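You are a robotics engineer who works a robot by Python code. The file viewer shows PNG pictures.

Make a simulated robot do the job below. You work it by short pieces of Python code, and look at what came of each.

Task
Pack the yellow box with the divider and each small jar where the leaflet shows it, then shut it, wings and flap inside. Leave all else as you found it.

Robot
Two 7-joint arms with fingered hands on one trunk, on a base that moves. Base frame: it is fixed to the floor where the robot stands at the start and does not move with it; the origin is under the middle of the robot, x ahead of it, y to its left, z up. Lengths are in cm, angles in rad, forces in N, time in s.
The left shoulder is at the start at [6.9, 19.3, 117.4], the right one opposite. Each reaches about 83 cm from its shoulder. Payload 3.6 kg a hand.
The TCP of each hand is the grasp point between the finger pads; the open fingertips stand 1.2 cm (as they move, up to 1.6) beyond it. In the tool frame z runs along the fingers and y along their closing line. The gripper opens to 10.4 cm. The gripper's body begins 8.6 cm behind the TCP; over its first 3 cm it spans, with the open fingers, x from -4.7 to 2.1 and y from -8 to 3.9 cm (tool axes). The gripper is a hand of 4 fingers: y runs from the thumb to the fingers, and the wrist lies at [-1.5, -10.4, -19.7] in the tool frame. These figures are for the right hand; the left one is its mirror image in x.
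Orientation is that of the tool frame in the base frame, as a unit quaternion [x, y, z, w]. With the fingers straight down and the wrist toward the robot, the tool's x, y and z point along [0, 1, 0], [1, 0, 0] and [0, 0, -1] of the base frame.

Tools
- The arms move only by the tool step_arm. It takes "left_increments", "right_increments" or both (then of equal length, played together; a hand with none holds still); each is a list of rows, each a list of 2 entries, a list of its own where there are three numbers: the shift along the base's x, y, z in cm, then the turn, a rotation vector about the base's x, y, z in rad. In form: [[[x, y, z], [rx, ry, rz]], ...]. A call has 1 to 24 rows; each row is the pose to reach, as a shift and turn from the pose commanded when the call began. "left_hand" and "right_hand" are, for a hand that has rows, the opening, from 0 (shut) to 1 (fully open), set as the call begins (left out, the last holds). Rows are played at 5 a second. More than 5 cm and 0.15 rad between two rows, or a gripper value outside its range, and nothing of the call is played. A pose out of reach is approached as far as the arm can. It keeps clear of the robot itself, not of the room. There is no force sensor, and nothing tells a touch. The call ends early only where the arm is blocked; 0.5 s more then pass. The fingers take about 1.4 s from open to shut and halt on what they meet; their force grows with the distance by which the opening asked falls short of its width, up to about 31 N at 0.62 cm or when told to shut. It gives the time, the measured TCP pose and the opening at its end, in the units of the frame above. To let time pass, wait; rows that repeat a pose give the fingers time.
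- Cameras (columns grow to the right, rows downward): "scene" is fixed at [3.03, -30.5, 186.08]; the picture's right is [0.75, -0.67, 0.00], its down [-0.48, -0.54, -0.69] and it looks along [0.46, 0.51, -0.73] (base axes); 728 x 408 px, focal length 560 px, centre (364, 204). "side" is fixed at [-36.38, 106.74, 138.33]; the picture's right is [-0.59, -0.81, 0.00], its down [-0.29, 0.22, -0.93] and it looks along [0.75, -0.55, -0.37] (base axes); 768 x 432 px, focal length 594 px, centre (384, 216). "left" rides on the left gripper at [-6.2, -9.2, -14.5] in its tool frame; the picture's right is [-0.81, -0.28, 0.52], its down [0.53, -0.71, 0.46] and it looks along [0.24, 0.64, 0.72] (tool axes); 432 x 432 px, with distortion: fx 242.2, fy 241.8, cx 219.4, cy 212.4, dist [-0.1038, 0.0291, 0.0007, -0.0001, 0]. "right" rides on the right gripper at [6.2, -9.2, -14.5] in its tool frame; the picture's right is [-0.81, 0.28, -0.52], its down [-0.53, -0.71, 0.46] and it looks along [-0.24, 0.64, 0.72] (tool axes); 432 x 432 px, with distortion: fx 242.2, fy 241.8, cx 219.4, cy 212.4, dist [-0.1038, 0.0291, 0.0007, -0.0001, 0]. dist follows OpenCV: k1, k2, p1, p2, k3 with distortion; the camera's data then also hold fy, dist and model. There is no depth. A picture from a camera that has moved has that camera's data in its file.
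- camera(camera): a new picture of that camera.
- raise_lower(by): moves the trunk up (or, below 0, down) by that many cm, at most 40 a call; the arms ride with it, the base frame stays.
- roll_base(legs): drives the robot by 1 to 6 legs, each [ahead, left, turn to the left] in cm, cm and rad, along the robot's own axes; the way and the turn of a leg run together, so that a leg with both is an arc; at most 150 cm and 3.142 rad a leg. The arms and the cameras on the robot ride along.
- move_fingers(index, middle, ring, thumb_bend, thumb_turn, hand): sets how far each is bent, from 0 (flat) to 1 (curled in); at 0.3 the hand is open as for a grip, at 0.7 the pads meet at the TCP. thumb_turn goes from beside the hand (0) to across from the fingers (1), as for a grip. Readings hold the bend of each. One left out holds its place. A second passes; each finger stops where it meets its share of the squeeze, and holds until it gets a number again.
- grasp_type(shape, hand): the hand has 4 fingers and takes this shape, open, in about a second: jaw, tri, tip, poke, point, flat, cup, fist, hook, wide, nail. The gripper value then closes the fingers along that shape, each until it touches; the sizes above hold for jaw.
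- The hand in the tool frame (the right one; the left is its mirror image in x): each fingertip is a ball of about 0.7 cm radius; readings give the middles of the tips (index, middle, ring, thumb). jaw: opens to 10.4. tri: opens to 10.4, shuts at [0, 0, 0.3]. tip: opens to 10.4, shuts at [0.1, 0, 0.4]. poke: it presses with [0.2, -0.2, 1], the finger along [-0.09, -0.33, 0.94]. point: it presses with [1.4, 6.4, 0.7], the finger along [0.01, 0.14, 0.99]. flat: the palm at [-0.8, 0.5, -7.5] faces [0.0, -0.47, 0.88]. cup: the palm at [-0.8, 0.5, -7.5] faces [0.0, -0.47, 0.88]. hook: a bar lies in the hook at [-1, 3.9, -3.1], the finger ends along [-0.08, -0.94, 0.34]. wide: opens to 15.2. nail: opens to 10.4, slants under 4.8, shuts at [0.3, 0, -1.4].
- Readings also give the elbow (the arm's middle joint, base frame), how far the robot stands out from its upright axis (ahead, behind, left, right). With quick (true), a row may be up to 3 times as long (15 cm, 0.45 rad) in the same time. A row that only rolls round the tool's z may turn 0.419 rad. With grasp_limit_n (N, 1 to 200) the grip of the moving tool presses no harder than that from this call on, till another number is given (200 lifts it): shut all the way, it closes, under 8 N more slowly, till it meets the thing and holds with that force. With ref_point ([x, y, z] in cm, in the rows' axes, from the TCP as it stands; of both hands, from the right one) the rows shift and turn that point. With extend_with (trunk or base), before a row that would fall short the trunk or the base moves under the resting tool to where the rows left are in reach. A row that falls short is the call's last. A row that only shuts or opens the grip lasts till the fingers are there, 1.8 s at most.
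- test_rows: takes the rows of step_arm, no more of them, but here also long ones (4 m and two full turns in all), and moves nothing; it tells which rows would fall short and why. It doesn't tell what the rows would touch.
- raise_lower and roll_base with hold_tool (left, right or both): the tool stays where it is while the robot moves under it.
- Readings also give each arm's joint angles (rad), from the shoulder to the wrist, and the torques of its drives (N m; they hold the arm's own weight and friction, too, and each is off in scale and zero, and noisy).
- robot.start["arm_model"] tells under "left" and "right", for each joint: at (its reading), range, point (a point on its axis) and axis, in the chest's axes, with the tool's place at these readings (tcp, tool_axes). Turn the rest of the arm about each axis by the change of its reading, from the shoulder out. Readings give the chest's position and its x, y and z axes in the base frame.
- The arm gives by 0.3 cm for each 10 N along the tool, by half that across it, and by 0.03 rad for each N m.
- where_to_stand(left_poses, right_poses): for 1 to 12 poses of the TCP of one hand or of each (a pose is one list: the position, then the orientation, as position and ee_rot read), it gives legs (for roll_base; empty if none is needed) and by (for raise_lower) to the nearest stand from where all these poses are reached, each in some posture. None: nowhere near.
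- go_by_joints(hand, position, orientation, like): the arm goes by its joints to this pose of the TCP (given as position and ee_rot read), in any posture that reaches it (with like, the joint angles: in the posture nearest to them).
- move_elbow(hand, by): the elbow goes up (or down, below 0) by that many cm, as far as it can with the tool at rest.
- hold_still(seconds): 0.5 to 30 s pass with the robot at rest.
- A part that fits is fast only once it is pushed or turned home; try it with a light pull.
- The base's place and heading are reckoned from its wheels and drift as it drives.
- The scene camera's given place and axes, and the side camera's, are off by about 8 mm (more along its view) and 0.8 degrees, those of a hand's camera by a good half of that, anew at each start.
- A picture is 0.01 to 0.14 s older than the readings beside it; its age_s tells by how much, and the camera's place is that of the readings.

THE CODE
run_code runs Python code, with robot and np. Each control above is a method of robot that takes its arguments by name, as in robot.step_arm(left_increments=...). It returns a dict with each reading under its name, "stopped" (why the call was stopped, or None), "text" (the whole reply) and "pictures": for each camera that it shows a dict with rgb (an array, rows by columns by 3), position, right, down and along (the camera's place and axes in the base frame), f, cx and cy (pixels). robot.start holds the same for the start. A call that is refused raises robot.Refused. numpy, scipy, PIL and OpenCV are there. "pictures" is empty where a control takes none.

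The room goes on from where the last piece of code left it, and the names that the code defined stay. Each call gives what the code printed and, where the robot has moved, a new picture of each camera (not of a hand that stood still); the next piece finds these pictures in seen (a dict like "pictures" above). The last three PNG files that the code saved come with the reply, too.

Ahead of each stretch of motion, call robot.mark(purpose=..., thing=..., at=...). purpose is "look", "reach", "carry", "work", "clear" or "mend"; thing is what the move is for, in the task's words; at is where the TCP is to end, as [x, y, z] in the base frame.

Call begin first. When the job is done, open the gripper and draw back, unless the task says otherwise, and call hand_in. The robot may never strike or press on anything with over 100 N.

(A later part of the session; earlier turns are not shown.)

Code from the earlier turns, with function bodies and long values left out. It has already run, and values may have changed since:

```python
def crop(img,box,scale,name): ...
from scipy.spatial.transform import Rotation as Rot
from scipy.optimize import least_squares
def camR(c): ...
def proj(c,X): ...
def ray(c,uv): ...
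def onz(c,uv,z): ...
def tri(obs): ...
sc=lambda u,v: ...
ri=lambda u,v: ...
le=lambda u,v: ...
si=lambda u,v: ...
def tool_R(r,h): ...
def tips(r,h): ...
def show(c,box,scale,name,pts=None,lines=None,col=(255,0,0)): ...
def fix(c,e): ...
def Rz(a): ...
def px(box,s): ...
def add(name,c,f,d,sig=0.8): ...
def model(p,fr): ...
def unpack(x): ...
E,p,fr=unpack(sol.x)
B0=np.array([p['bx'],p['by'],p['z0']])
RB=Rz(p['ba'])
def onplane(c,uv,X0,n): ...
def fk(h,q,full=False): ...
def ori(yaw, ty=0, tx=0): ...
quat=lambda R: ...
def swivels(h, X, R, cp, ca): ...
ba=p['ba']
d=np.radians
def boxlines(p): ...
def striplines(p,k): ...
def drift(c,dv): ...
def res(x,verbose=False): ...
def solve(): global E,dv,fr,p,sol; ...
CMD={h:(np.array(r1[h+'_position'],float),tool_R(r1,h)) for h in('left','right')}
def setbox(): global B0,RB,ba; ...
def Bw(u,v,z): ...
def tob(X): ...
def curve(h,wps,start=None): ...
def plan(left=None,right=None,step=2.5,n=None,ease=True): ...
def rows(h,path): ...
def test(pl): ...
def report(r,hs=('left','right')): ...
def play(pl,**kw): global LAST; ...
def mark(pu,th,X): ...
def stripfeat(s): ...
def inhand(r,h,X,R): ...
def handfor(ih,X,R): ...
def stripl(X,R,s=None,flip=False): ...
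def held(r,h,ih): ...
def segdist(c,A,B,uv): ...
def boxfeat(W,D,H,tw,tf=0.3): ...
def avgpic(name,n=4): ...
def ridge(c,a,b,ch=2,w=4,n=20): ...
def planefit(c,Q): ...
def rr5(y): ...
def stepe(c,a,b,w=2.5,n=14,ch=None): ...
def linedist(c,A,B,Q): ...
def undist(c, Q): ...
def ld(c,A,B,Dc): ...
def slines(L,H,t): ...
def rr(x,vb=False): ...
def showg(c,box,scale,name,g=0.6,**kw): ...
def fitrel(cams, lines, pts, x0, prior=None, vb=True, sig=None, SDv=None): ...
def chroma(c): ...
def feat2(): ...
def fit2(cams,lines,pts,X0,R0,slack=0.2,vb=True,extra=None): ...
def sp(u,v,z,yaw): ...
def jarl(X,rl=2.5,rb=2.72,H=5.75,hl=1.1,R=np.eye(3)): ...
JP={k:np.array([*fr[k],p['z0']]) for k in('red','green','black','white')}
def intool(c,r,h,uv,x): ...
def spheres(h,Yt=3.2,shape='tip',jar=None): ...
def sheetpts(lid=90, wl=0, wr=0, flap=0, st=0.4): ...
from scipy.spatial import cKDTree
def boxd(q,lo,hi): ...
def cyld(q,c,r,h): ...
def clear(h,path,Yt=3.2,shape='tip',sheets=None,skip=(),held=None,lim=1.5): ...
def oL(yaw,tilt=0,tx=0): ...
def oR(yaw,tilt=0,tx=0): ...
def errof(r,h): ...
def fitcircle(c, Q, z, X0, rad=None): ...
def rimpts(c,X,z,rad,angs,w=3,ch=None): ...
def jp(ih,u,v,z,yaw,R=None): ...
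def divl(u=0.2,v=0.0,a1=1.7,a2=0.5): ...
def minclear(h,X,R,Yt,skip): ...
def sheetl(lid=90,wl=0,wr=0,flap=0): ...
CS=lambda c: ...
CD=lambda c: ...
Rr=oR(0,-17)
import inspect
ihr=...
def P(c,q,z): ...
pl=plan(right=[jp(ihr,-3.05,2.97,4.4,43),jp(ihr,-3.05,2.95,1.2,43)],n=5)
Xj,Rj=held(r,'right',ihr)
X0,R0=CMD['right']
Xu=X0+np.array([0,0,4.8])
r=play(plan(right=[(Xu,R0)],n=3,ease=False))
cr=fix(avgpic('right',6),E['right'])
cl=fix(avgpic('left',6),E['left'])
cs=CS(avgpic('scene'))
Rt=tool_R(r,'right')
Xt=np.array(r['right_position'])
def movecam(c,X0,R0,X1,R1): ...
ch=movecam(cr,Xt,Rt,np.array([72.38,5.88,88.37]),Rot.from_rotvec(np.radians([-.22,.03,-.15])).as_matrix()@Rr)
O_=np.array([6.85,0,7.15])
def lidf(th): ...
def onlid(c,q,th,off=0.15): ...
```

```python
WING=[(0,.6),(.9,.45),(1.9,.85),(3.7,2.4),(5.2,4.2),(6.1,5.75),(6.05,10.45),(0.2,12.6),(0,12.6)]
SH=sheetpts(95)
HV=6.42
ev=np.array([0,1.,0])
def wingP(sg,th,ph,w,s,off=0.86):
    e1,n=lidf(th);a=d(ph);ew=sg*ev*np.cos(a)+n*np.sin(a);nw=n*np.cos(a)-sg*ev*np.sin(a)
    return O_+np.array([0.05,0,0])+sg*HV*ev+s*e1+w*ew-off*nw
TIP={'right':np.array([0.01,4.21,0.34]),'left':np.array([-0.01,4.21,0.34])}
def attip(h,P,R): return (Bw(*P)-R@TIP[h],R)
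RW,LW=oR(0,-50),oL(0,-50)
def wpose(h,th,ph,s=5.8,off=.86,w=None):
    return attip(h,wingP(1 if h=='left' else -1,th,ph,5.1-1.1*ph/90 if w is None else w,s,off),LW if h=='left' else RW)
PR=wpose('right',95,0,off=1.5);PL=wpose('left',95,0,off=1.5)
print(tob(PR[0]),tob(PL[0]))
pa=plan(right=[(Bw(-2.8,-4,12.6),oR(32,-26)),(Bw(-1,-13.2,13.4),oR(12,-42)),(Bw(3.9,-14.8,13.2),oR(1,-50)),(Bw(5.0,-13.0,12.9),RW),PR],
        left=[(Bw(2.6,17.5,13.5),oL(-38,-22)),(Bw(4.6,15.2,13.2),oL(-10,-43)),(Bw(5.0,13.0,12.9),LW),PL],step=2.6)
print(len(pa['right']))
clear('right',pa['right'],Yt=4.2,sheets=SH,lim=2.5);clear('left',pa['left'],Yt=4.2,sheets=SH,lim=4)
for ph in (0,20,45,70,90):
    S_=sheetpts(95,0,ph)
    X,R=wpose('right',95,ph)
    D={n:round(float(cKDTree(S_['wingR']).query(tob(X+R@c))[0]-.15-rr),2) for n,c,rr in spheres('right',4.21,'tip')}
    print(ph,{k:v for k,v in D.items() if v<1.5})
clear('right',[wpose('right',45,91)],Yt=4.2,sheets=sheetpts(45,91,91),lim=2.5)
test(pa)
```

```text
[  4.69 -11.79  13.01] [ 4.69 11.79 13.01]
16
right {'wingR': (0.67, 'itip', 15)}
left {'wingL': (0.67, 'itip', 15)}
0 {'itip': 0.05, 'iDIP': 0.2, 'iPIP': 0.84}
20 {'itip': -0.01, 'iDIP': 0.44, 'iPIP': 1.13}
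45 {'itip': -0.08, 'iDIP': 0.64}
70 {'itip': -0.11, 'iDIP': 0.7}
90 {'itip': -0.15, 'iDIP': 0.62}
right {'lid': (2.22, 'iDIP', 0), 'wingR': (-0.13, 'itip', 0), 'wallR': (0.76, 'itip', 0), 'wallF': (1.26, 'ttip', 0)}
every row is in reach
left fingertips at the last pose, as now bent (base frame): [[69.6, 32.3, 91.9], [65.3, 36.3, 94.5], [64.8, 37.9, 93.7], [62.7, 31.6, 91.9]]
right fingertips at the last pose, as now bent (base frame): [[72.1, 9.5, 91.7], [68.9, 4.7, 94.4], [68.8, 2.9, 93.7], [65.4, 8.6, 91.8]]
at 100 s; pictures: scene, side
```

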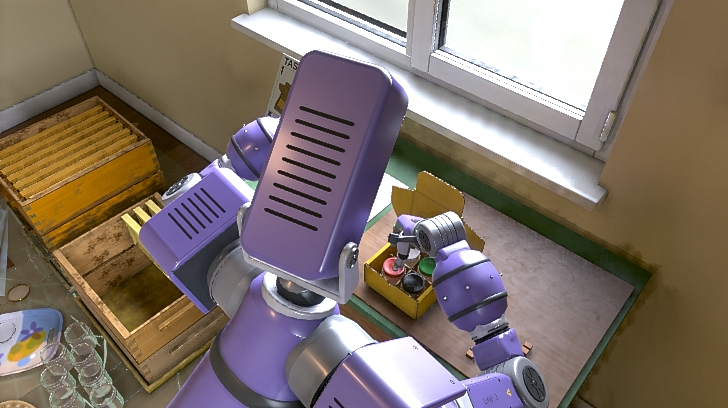

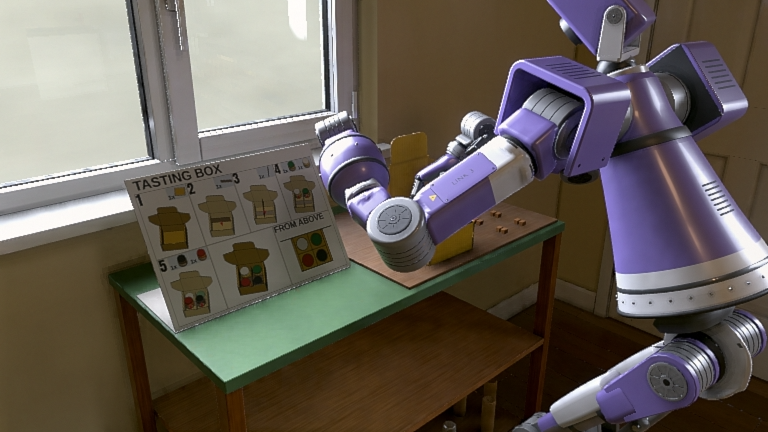

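```python
mark('reach','wings of the yellow box',PR[0])
r=play(pa,right_hand=0.66,left_hand=0.66)
for h in('left','right'): TIP[h]=np.array(r[h+'_fingertips'][0])
print(TIP)
cr=fix(avgpic('right'),E['right']);cl=fix(avgpic('left'),E['left']);cs=CS(avgpic('scene'))
def tipw(r,h): return np.array(r[h+'_position'])+tool_R(r,h)@np.array(r[h+'_fingertips'][0])
print(tob(tipw(r,'right')),tob(tipw(r,'left')))
show(cr,(0,0,432,432),2.2,'a.png',lines=sheetl(95),pts=np.array([tipw(r,'right'),tipw(r,'left')]))
show(cl,(0,0,432,432),2.2,'b.png',lines=sheetl(95),pts=np.array([tipw(r,'right'),tipw(r,'left')]))
show(cs,(355,165,515,325),6,'c.png',lines=sheetl(95))
```

```text
t 103.8 stopped None
left [66.23 32.15 91.96] box [ 4.7  11.83 12.99] err [ 0.01  0.05 -0.02] [ 0.08 -0.32  0.12] gap 7.12 q [ 0.45  0.7   0.22  1.98  1.32 -1.09  0.51] elb [26.81, 47.78, 93.83]
   tips [[-0.01, 4.09, 0.41], [0.89, -0.41, -4.64], [2.48, -0.76, -5.5], [-0.05, -4.32, 0.34]] bend [0.43, 0.93, 0.95, 0.42, 1.0] tq [5.24, 5.99, 3.88, 4.01, 0.34, 0.78, 0.0]
right [68.84  8.8  92.05] box [  4.66 -11.66  13.08] err [-0.04  0.12  0.07] [-0.14 -0.05 -0.05] gap 6.71 q [ 0.97  0.55 -0.61  1.96  0.9  -0.95  0.97] elb [39.47, -26.44, 94.14]
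   tips [[-0.05, 4.07, 0.36], [-0.81, -0.37, -4.63], [-2.45, -0.73, -5.53], [0.02, -4.17, 0.24]] bend [0.43, 0.93, 0.95, 0.45, 0.99] tq [11.66, 2.74, 5.27, 4.38, 0.05, 0.92, -0.01]
{'right': array([-0.05,  4.07,  0.36]), 'left': array([-0.01,  4.09,  0.41])}
[  8.73 -11.42  12.81] [ 8.79 11.52 12.75]
at 104 s; pictures: scene, right, left, side, a.png, b.png, c.png
```

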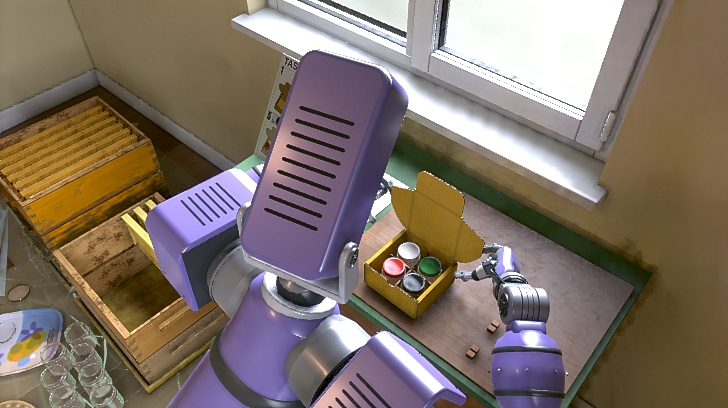

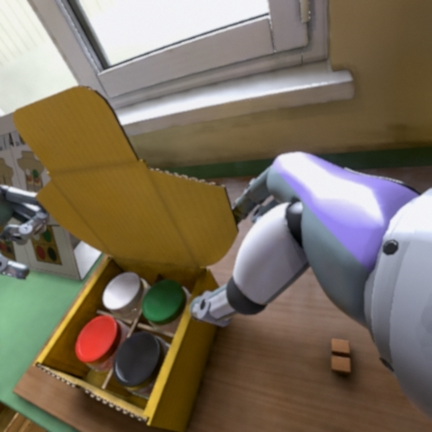

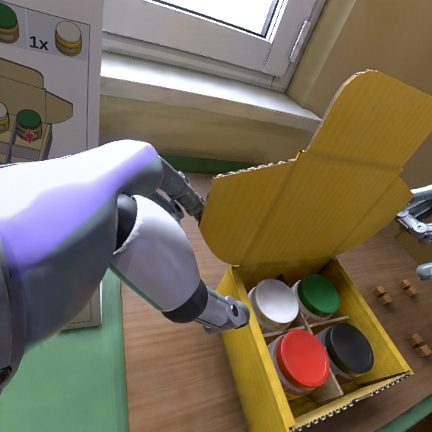

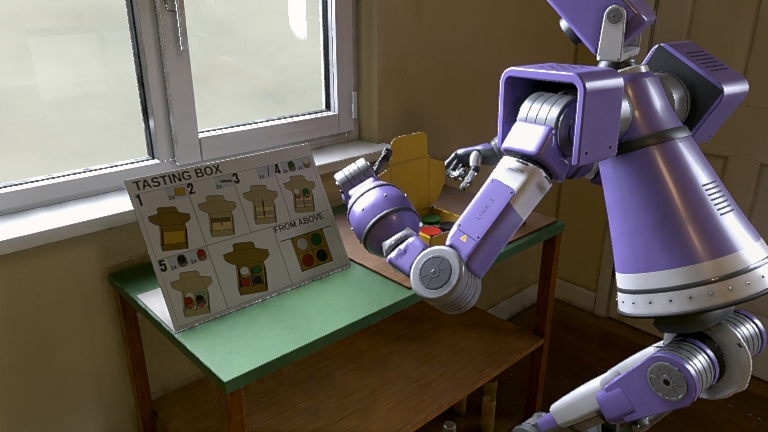

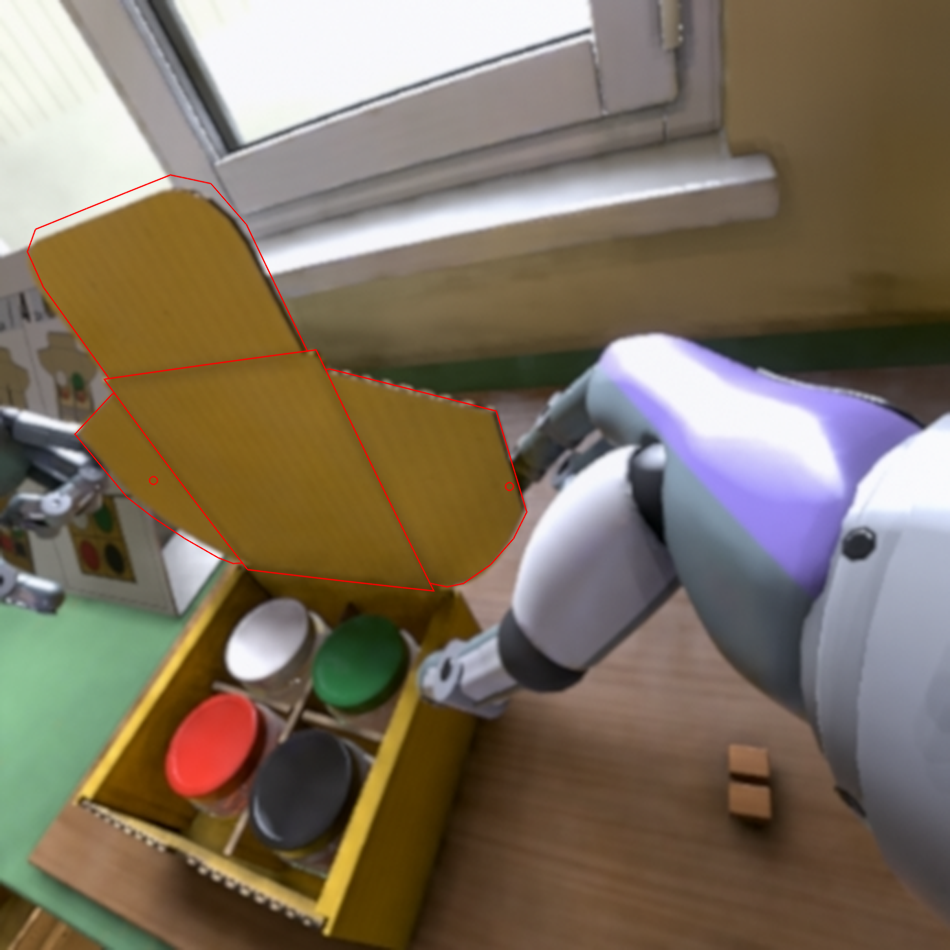

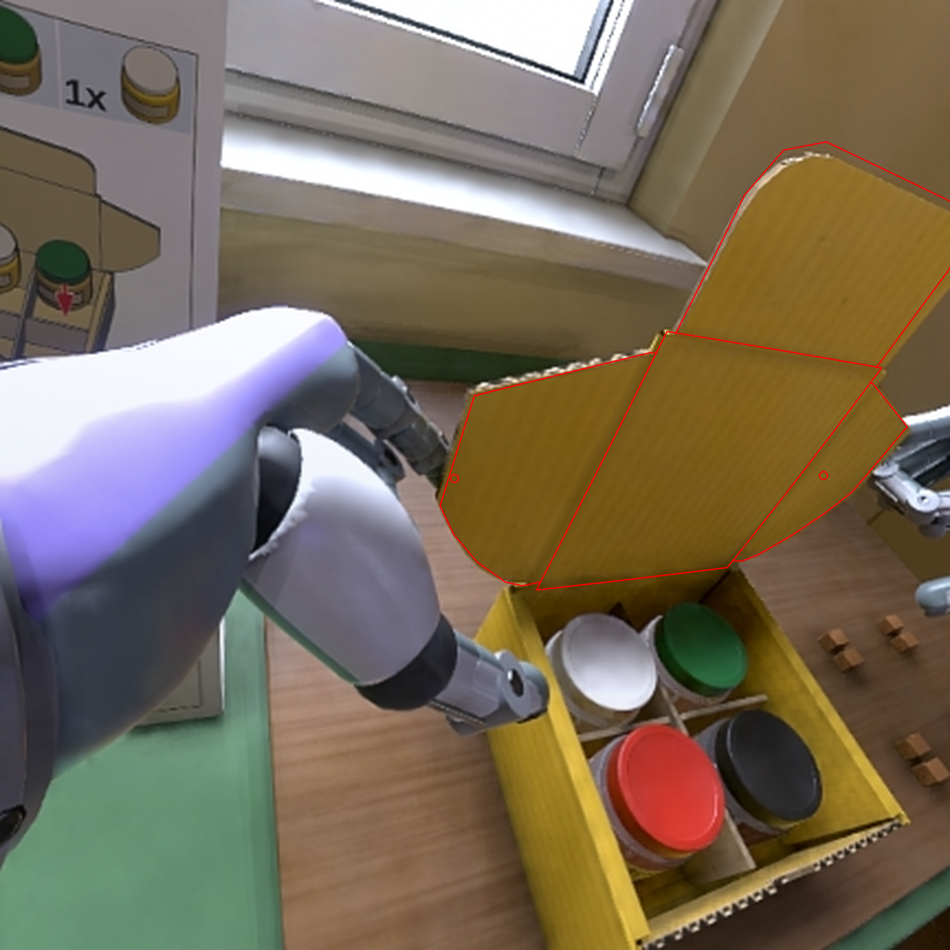

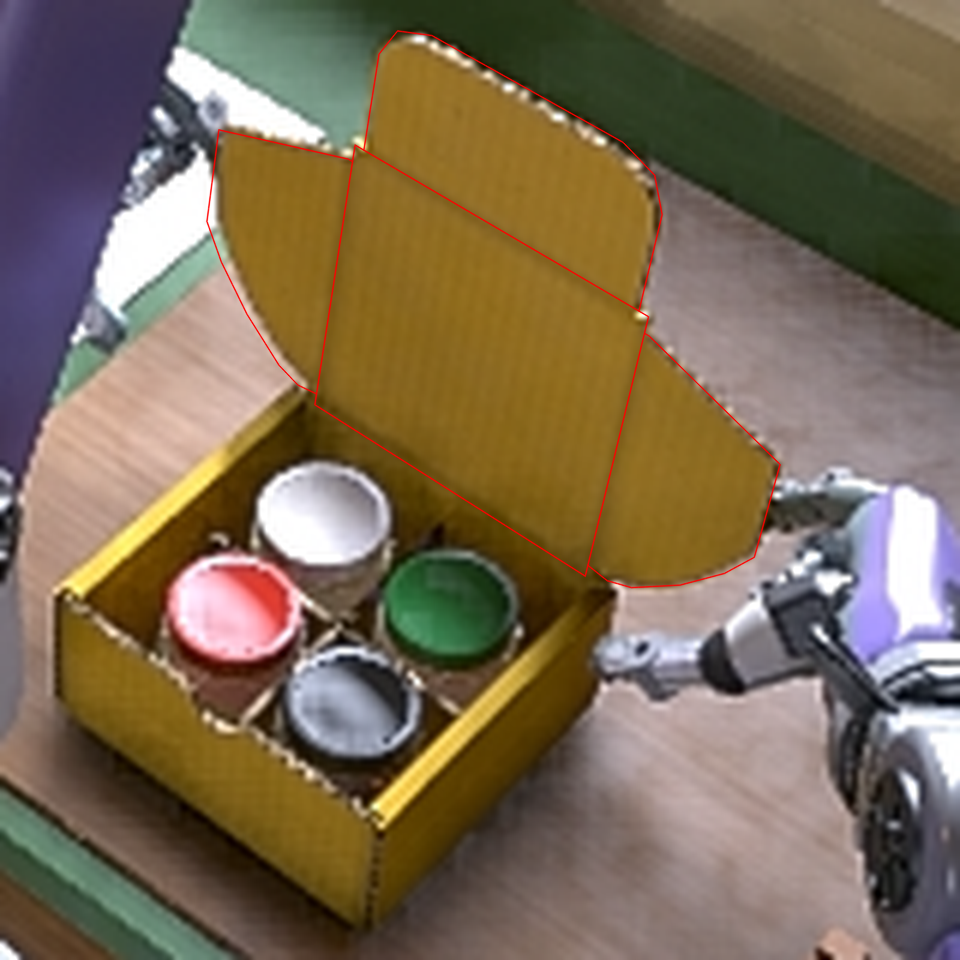

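```python
mark('work','right wing of the yellow box',wpose('right',95,91)[0])
r=play({'right':[wpose('right',95,ph) for ph in (1,11,24,37)]})
def look(th,wl,wr,fl=0,n=3):
    global cr,cl,cs
    cr=fix(avgpic('right',n),E['right']);cl=fix(avgpic('left',n),E['left']);cs=CS(avgpic('scene',n))
    T=np.array([tipw(r,'right'),tipw(r,'left')]);print('tips',tob(T[0]),tob(T[1]))
    L=sheetl(th,wl,wr,fl)
    show(cr,(0,0,432,432),2.2,'a.png',lines=L,pts=T);show(cl,(0,0,432,432),2.2,'b.png',lines=L,pts=T);show(cs,(345,165,505,325),6,'c.png',lines=L)
_sheetl=sheetl
def sheetl(lid=90,wl=0,wr=0,flap=0):
    L=_sheetl(lid,wl,wr,flap);e1,n=lidf(lid);ef=e1*np.cos(d(flap))+n*np.sin(d(flap));T=O_+13.4*e1
    L[1]=[Bw(*(T+v*ev+f*ef)) for v,f in((6,0),(5.9,4.2),(5.3,5.6),(3.9,6.15),(-3.9,6.15),(-5.3,5.6),(-5.9,4.2),(-6,0))]
    return L
look(95,0,37)
```

```text
t 105.1 stopped None
right [65.43  9.34 92.42] box [  1.34 -10.74  13.45] err [0.08 0.16 0.07] [-0.17 -0.1  -0.34] gap 6.85 q [ 0.9   0.59 -0.62  2.1   0.82 -0.97  1.07] elb [37.74, -27.16, 93.82]
   tips [[-0.06, 4.4, 0.37], [-0.81, -0.37, -4.63], [-2.45, -0.73, -5.53], [-0.01, -4.31, 0.29]] bend [0.42, 0.93, 0.95, 0.44, 1.0] tq [10.73, 2.53, 4.21, 5.06, 0.55, 0.9, -0.05]
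tips [  5.74 -10.52  13.17] [ 8.82 11.5  12.74]
at 105 s; pictures: scene, right, side, a.png, b.png, c.png
```

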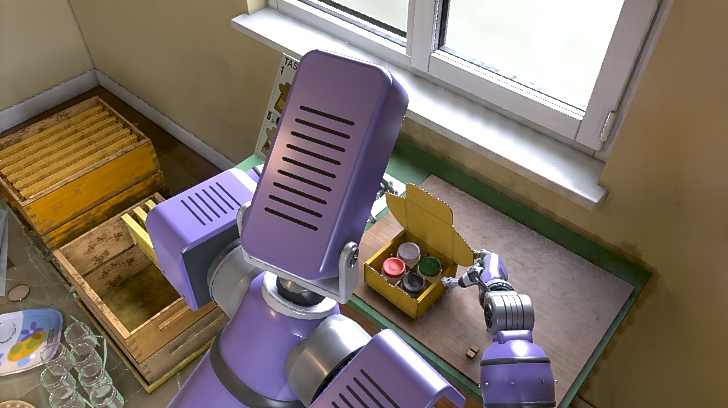

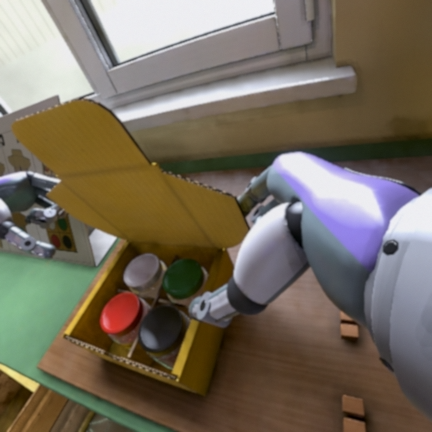

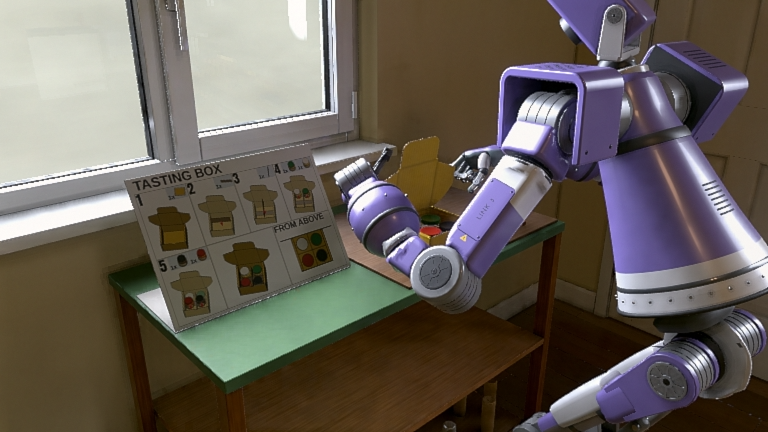

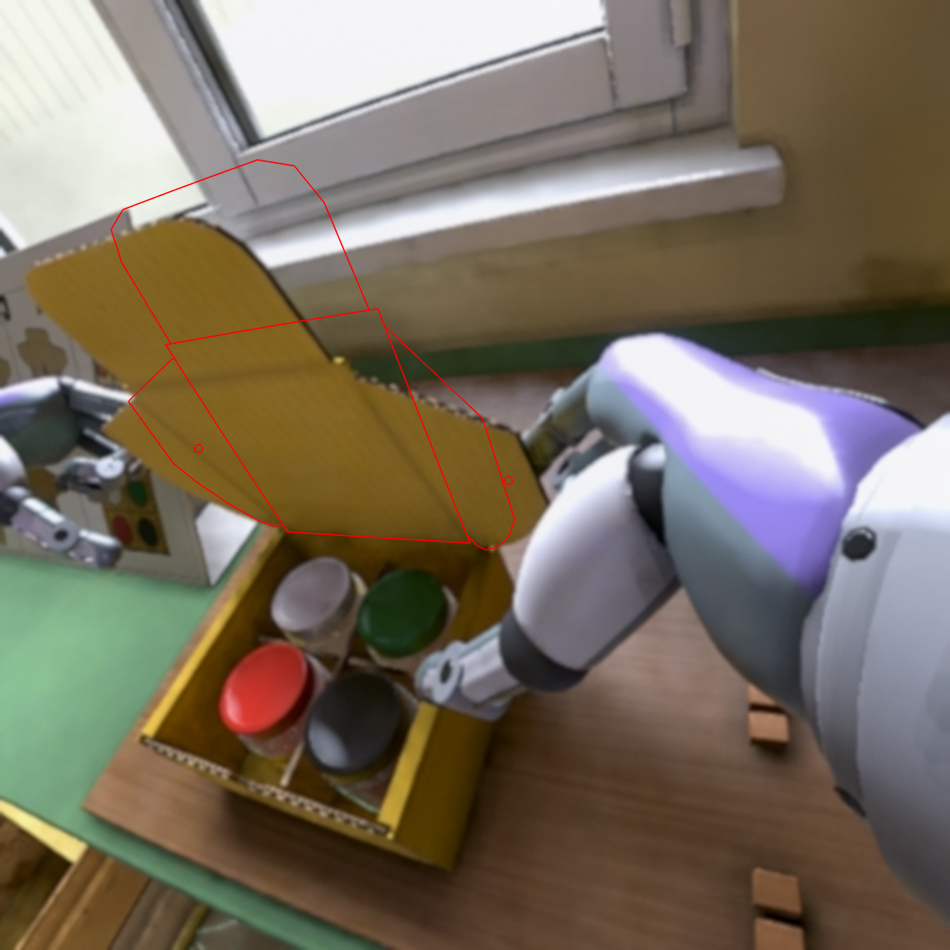

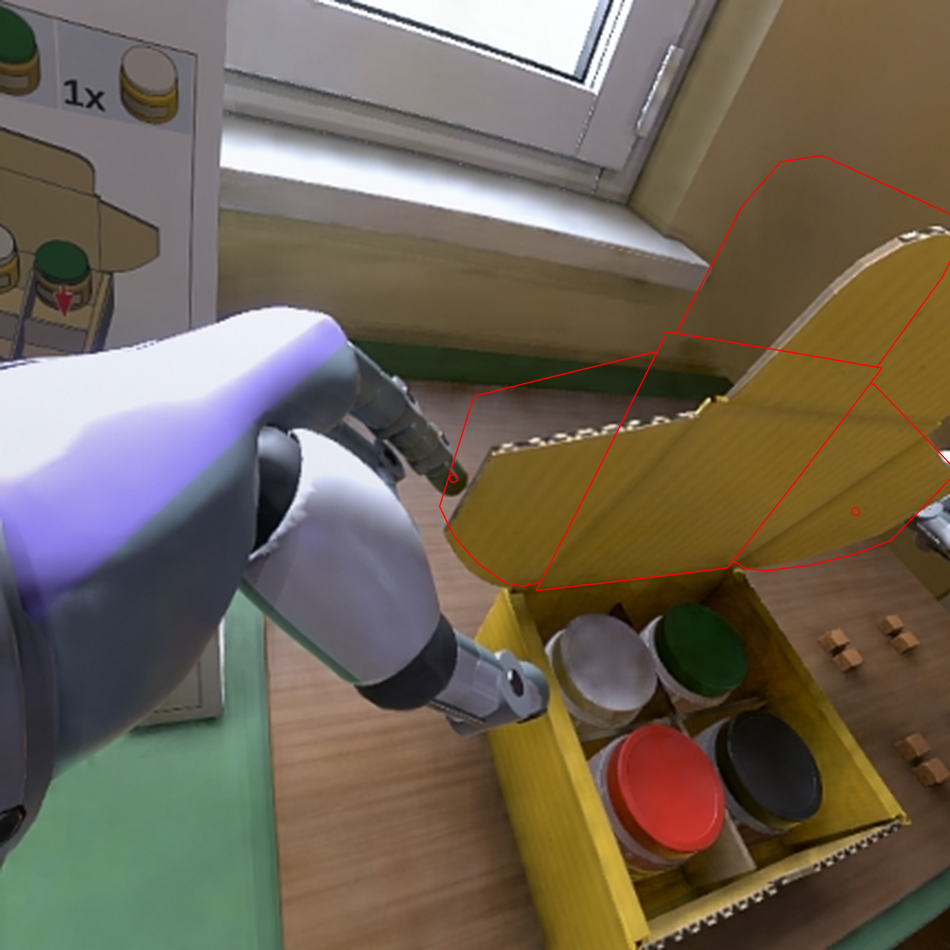

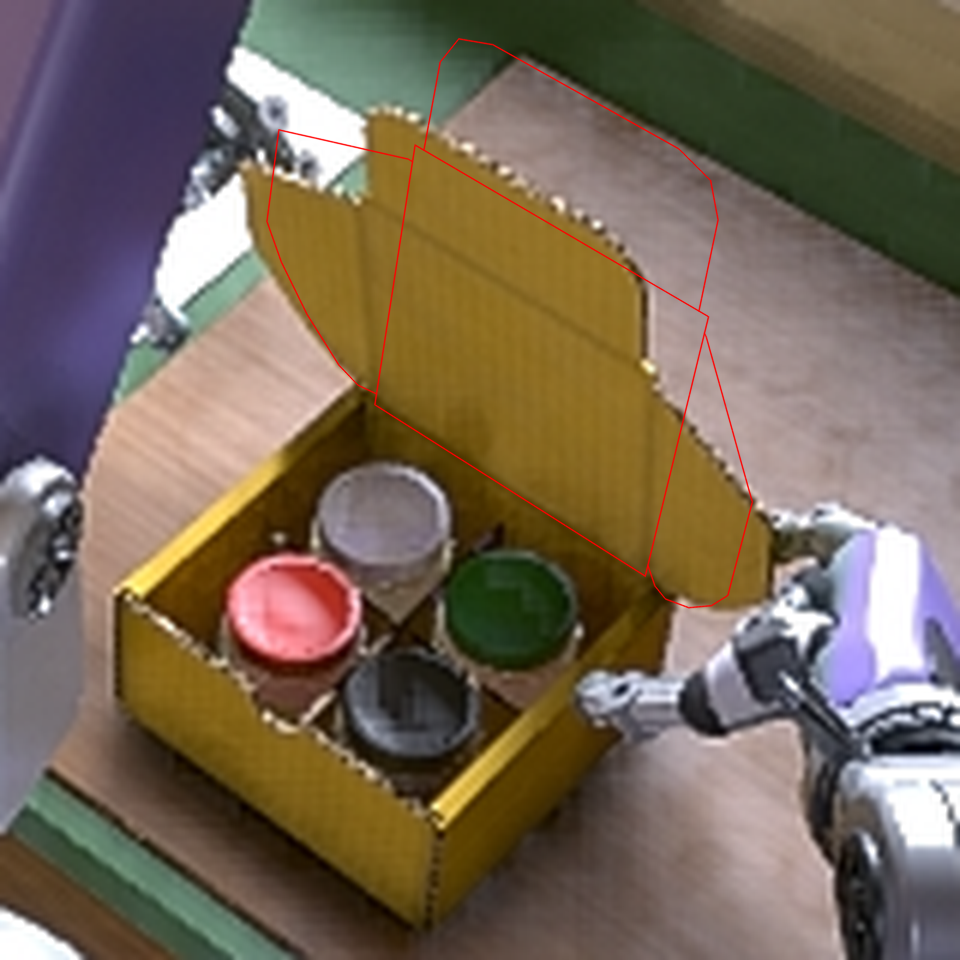

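```python
def KP(name,th,wl,wr,fl):
    e1,n=lidf(th);O=O_+np.array([0.05,0,0])
    if name in('lidL','lidR'): return Bw(*(O+13.3*e1+(6.4 if name=='lidL' else -6.4)*ev))
    if name[0]=='f':
        ef=e1*np.cos(d(fl))+n*np.sin(d(fl));return Bw(*(O+13.4*e1+6.15*ef+(3.9 if name=='fL' else -3.9)*ev))
    sg=1 if name[0]=='L' else -1;a=d(wl if sg>0 else wr);w,s={'t':(6.05,10.45),'b':(6.1,5.75)}[name[1]]
    return Bw(*(O+sg*HV*ev+s*e1+w*(sg*ev*np.cos(a)+n*np.sin(a))))
def fitang(obs,x0):
    # obs: (camera, keypoint, pixel)
    def f(x): return np.concatenate([(proj(c,np.array([KP(k,*x)]))[0]-q)*np.linalg.norm(KP(k,*x)-c['position'])/c['f'] for c,k,q in obs]+[0.002*(x-np.array(x0))])
    s=least_squares(f,np.array(x0,float));print(s.x.round(1),np.round(s.fun[:-4],2));return s.x
Hq=lambda u,v:np.array([u,v])/2.2
Sq=px((345,165),6)
x=fitang([(cl,'Lt',Hq(492,452)),(cl,'lidL',Hq(710,399)),(cr,'lidR',Hq(341,360)),(cr,'Rt',Hq(518,432)),(cr,'Lt',Hq(104,430)),(cs,'Rt',Sq(775,520)),(cs,'Rb',Sq(768,597)),(cs,'Lt',Sq(243,165)),(cs,'lidR',Sq(652,370))],[76,0,3,0])
th0=x[0]
THB={h:np.array(r[h+'_fingertips'][3]) for h in('left','right')};print(THB)
def atthumb(h,P,R): return (Bw(*P)-R@THB[h],R)
Ls=atthumb('left',wingP(1,78,0,4.4,8.8,off=-0.95),LW)
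print(tob(Ls[0]),tob(CMD['left'][0]))
pl=plan(left=[(0.5*(Ls[0]+CMD['left'][0])+RB@[0,.6,0.3],LW),Ls],n=4)
S_=sheetpts(th0,0,x[2])
for X,R in pl['left']:
    D={n:round(float(cKDTree(S_['wingL']).query(tob(X+R@c))[0]-.15-rr),2) for n,c,rr in spheres('left',4.15,'tip')}
    print({k:v for k,v in D.items() if v<1.2})
clear('left',pl['left'],Yt=4.2,sheets=S_,lim=4)
```

```text
[81.3 -1.4 10.9  0. ] [ 0.08 -0.11  0.24 -0.1   0.09 -0.06  0.01 -0.1  -0.24 -0.16  0.11  0.3   0.13  0.15 -0.15 -0.09  0.11  0.05]
{'left': array([-0.05, -4.32,  0.34]), 'right': array([-0.01, -4.31,  0.29])}
[ 8.46 11.11 15.74] [ 4.69 11.79 13.01]
{}
{}
{}
{'ttip': 0.34, 'tIP': 0.39}
left {'lid': (3.66, 'ttip', 3), 'wingL': (0.39, 'ttip', 3)}
at 105 s; pictures: none, as the robot has not moved
```

```python
Ls=atthumb('left',wingP(1,82,0,4.3,8.8,off=-0.9),LW)
mark('reach','lid of the yellow box',Ls[0])
r=play(plan(left=[(0.5*(Ls[0]+CMD['left'][0])+RB@[0,.5,0.3],LW),Ls],n=4))
TIP['right']=np.array([-0.05,4.2,0.36])
path=[wpose('right',81,ph,s=6.1,w=4.2) for ph in (22,33,45,57,69,80,89,95)]
mark('work','right wing of the yellow box',path[-1][0])
r=play({'right':path})
look(81,0,95)
```

```text
t 106.3 stopped None
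left [70.74 31.95 95.06] box [ 9.16 11.13 16.09] err [0.04 0.12 0.17] [ 0.17  0.02 -0.13] gap 7.15 q [ 0.67  0.73  0.1   1.86  1.3  -1.14  0.56] elb [32.0, 48.54, 95.57]
   tips [[-0.01, 4.09, 0.41], [0.89, -0.41, -4.64], [2.48, -0.76, -5.5], [-0.05, -4.32, 0.34]] bend [0.43, 0.93, 0.95, 0.42, 1.0] tq [6.76, 6.0, 4.37, 4.05, 0.31, 0.89, 0.11]
t 108.5 stopped None
right [61.32 12.57 91.82] box [-2.38 -7.07 12.85] err [0.07 0.09 0.07] [-0.16 -0.16 -0.19] gap 6.54 q [ 0.82  0.52 -0.67  2.22  0.64 -1.03  1.17] elb [36.09, -25.15, 91.9]
   tips [[0.04, 3.93, 0.32], [-0.81, -0.37, -4.63], [-2.45, -0.73, -5.53], [-0.01, -4.31, 0.29]] bend [0.45, 0.93, 0.95, 0.43, 1.0] tq [9.43, 1.44, 3.47, 4.63, 0.32, 1.05, -0.03]
tips [ 1.55 -6.81 12.68] [13.22 10.78 15.86]
at 109 s; pictures: scene, right, left, side, a.png, b.png, c.png
```

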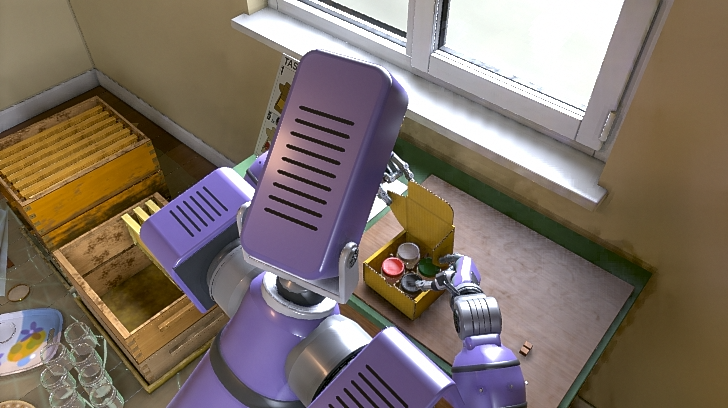

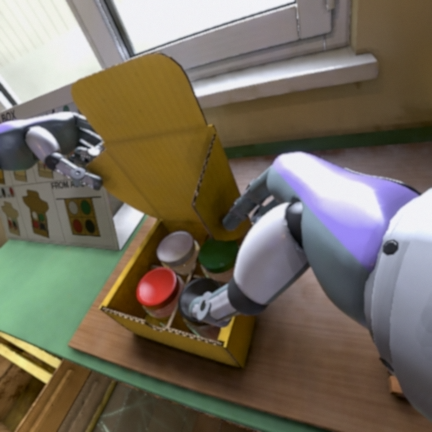

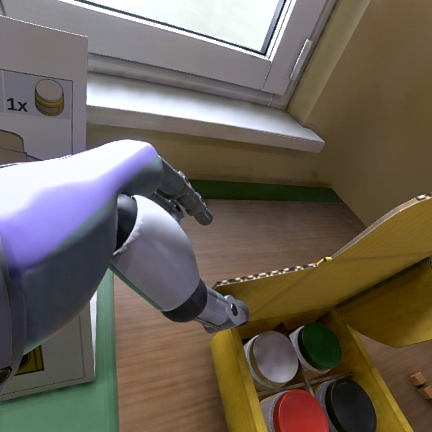

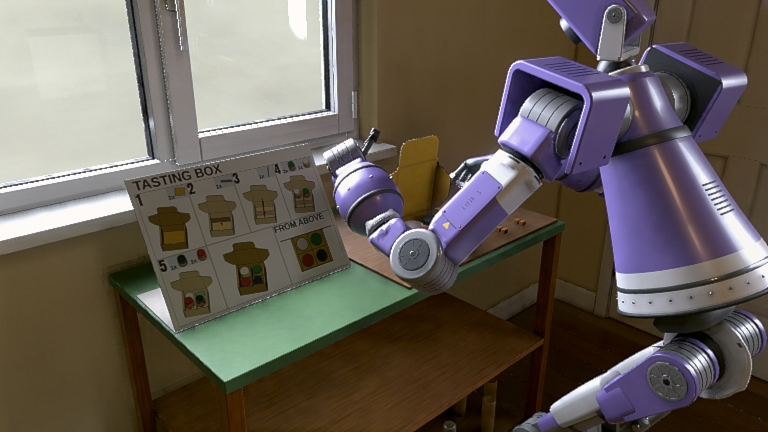

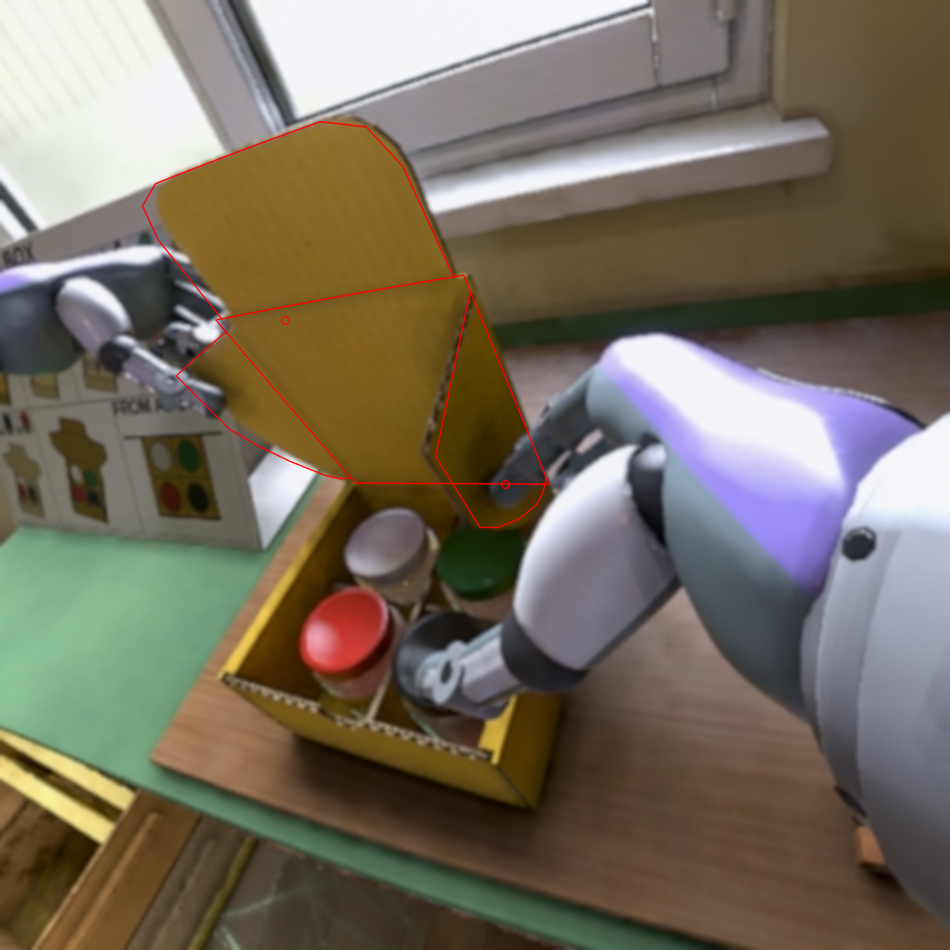

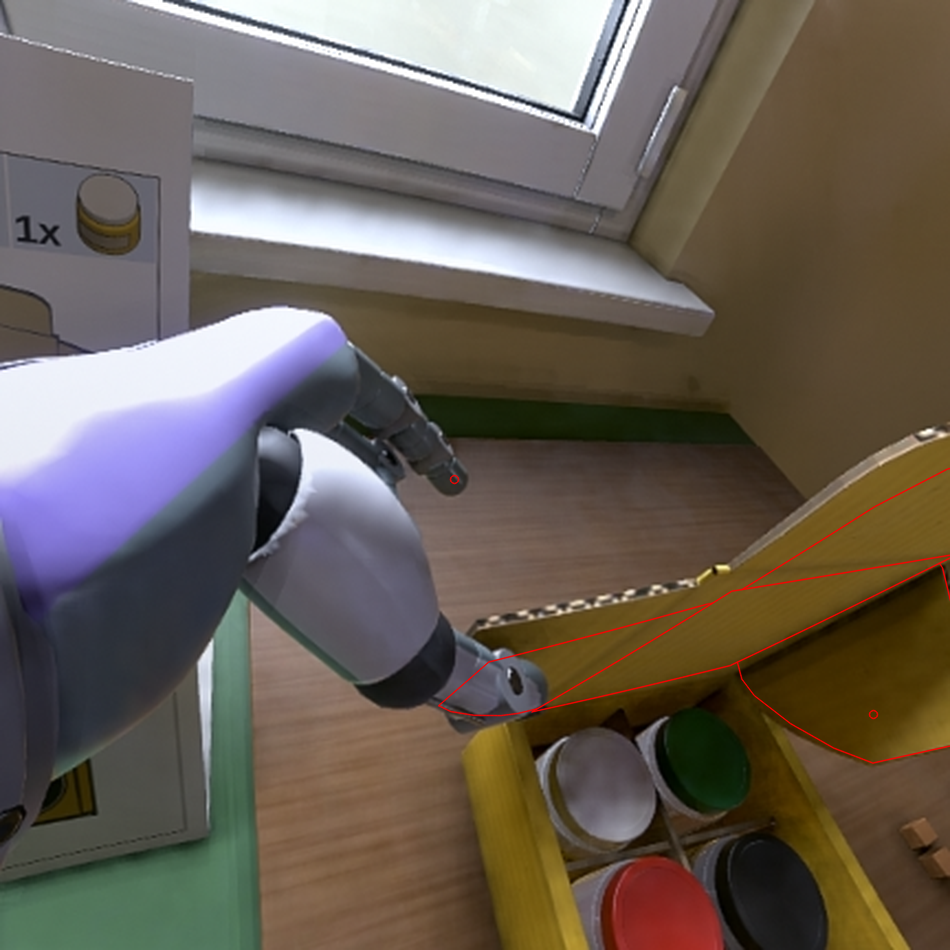

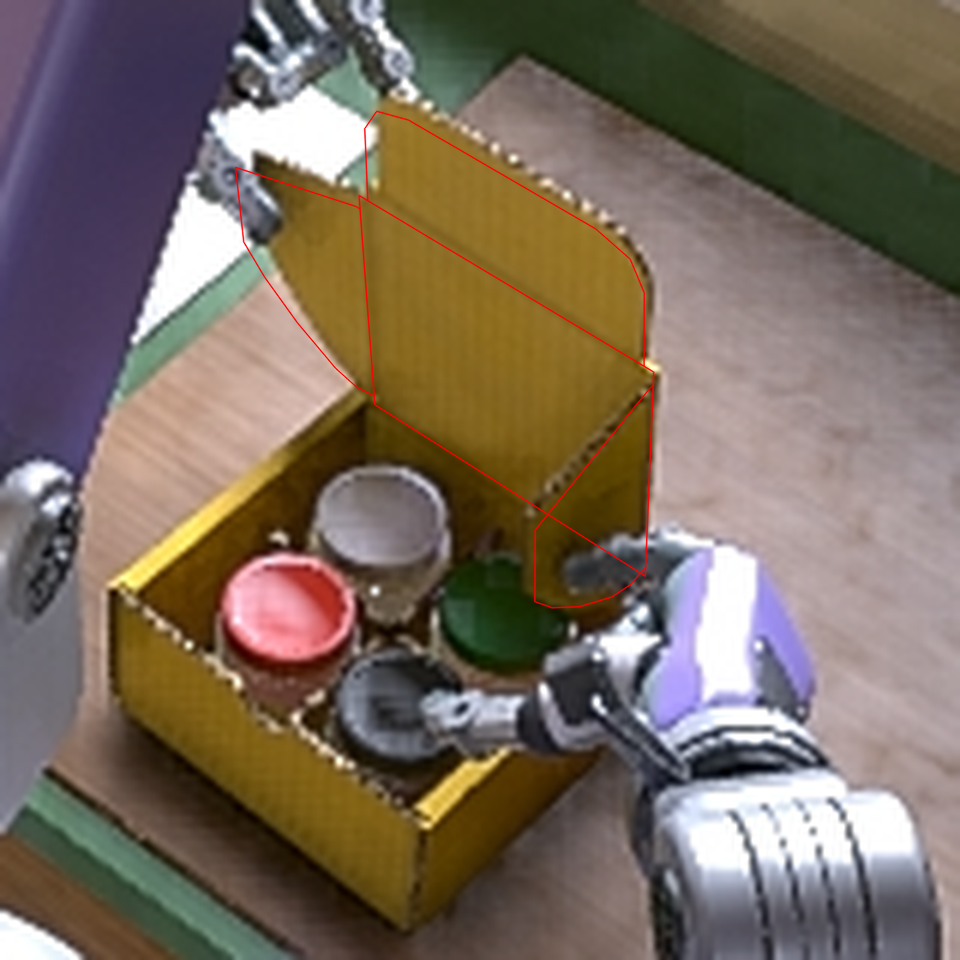

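```python
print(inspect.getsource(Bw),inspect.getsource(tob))
def setbox(du,dv,da):
    global B0,ba,RB,RW,LW
    B0=B0+RB@[du,dv,0];ba=ba+d(da);RB=Rz(ba)
def boxl():
    a,b,H=7.02,7.68,7.05;f=-6.93;k=7.12
    L=[[(f,b,H),(f,-b,H),(k,-b,H),(k,b,H),(f,b,H)],[(k,b,0),(f,b,0),(f,-b,0),(k,-b,0)],[(f,b,0),(f,b,H)],[(f,-b,0),(f,-b,H)],[(-6.63,6.82,H),(6.8,6.82,H)],[(-6.63,-6.82,H),(6.8,-6.82,H)],[(-6.63,6.82,H),(-6.63,-6.82,H)]]
    return [[Bw(*q) for q in l] for l in L]
showg(cr,(85,200,285,400),4.8,'a.png',g=.7,lines=boxl())
showg(cl,(190,250,432,432),4,'b.png',g=.7,lines=boxl())
showg(cs,(355,215,465,325),8.5,'c.png',g=.8,lines=boxl())
```

```text
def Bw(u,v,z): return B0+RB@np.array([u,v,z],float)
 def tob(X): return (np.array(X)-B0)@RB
at 109 s; pictures: a.png, b.png, c.png
```

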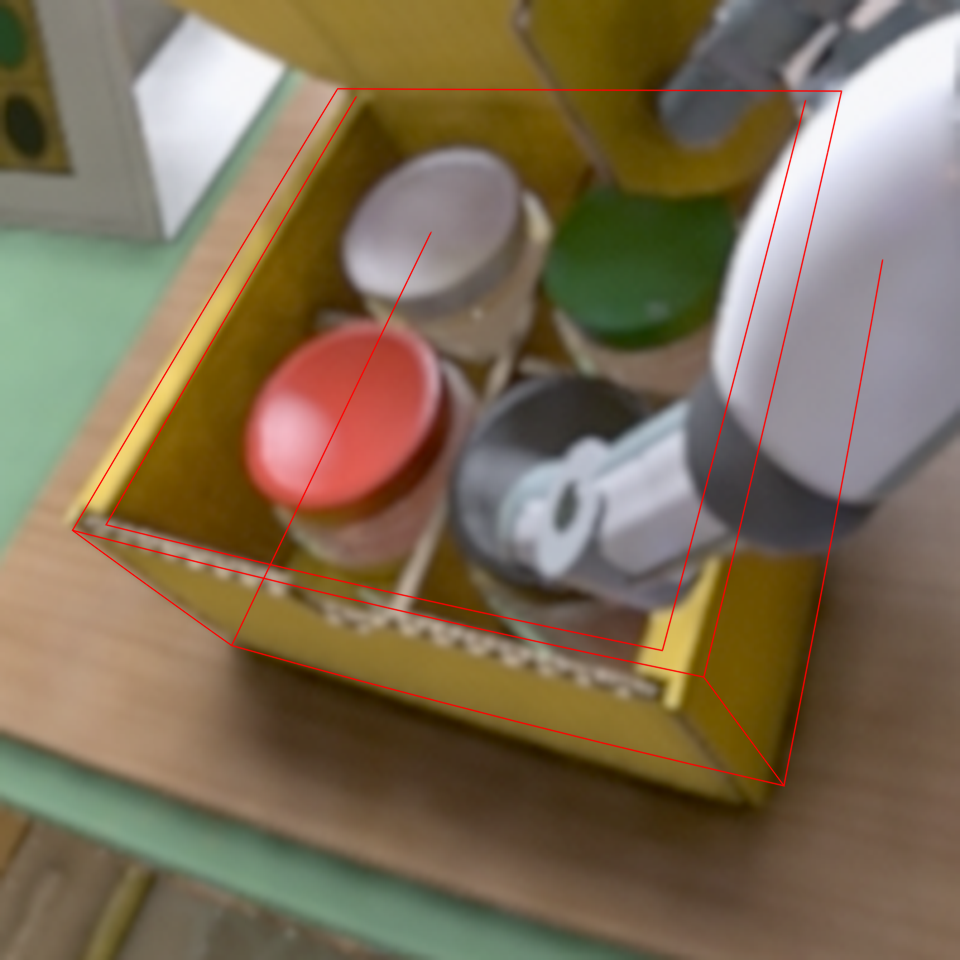

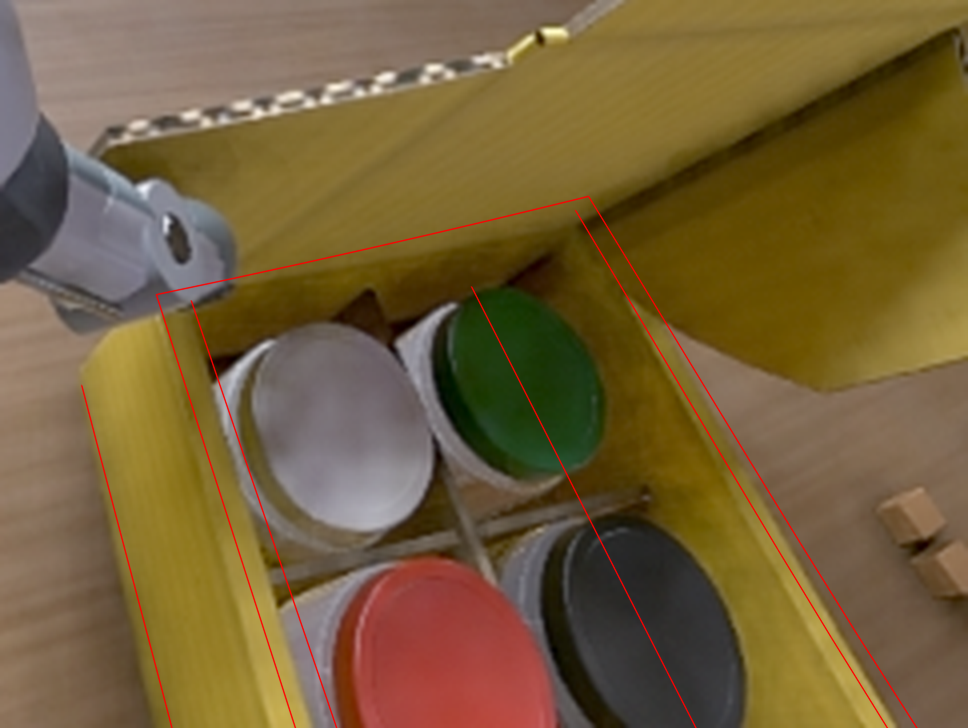

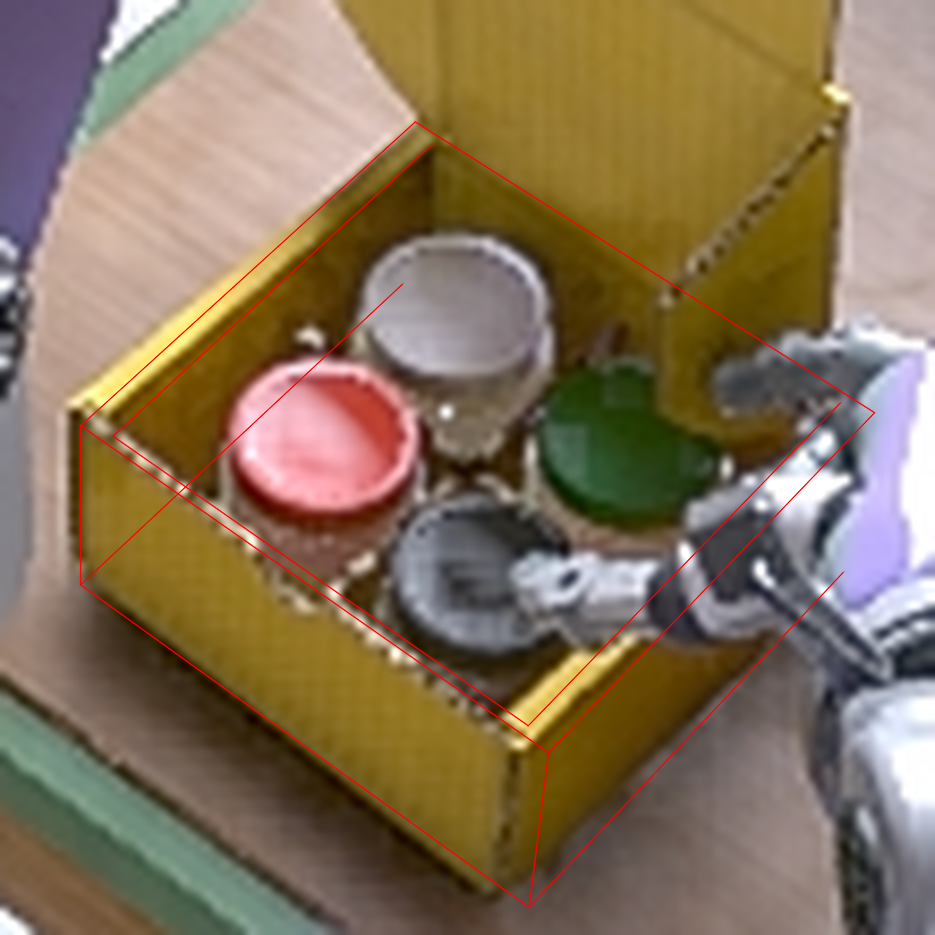

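```python
def fitbox(obs):
    # obs: (camera,pixel,z,axis,value)
    W=[(tob(onz(c,q,B0[2]+z)),ax,val) for c,q,z,ax,val in obs]
    def f(x):
        M=Rz(d(x[2]));return np.array([((p-[x[0],x[1],0])@M)[ax]-val for p,ax,val in W])
    s=least_squares(f,[0,0,0.]);print('box',s.x.round(2),s.fun.round(2));return s.x
A=px((85,200),4.8);Bq=px((190,250),4);H_=7.05
x=fitbox([(cr,A(680,708),H_,0,-6.93),(cr,A(680,708),H_,1,-7.68),(cr,A(90,531),H_,0,-6.93),(cr,A(630,698),H_,0,-6.93),(cr,A(72,520),H_,1,7.68),(cr,A(250,232),H_,1,7.68),(cr,A(105,512),H_,1,6.82),(cr,A(270,235),H_,1,6.82),
 (cr,A(640,660),H_,1,-6.82),(cr,A(718,560),H_,1,-7.68),(cr,A(760,803),0,0,-6.93),(cr,A(760,803),0,1,-7.68),
 (cl,Bq(165,322),H_,1,7.68),(cl,Bq(275,725),H_,1,7.68),(cl,Bq(200,330),H_,1,6.82),(cl,Bq(313,725),H_,1,6.82),(cl,Bq(625,300),H_,1,-6.82),(cl,Bq(865,725),H_,1,-6.82),(cl,Bq(890,725),H_,1,-7.68)])
setbox(*x)
print(B0,ba)
x=fitang([(cl,'Lt',Hq(478,627)),(cl,'lidL',Hq(712,570)),(cl,'Rb',Hq(872,763)),(cr,'lidR',Hq(466,277)),(cr,'Rt',Hq(427,453)),(cs,'Rt',Sq(530,508)),(cs,'Rb',Sq(527,590)),(cs,'Lt',Sq(256,155)),(cs,'lidR',Sq(655,368))],[82,0,98,0])
print(tob(tipw(r,'right')),tob(np.array(r['left_position'])+tool_R(r,'left')@np.array(r['left_fingertips'][3])))
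L=sheetl(*x)+boxl()
show(cr,(0,0,432,432),2.2,'a.png',lines=L);show(cl,(132,132,432,432),3.2,'b.png',lines=L)
```

```text
box [-0.27  0.2  -1.87] [-0.07 -0.17  0.12 -0.11 -0.25 -0.16 -0.19 -0.03 -0.07 -0.1   0.06 -0.01  0.01  0.14  0.02  0.21  0.08  0.19  0.32]
[62.6  20.04 78.97] 0.08024189675482003
[84.  -2.5 97.1  0. ] [ 0.   -0.03  0.14 -0.    0.19  0.12 -0.05 -0.21 -0.18 -0.25 -0.07  0.21 -0.11  0.04 -0.16 -0.15  0.07 -0.04]
[ 2.04 -6.95 12.68] [ 4.85 10.93 15.92]
at 109 s; pictures: a.png, b.png
```

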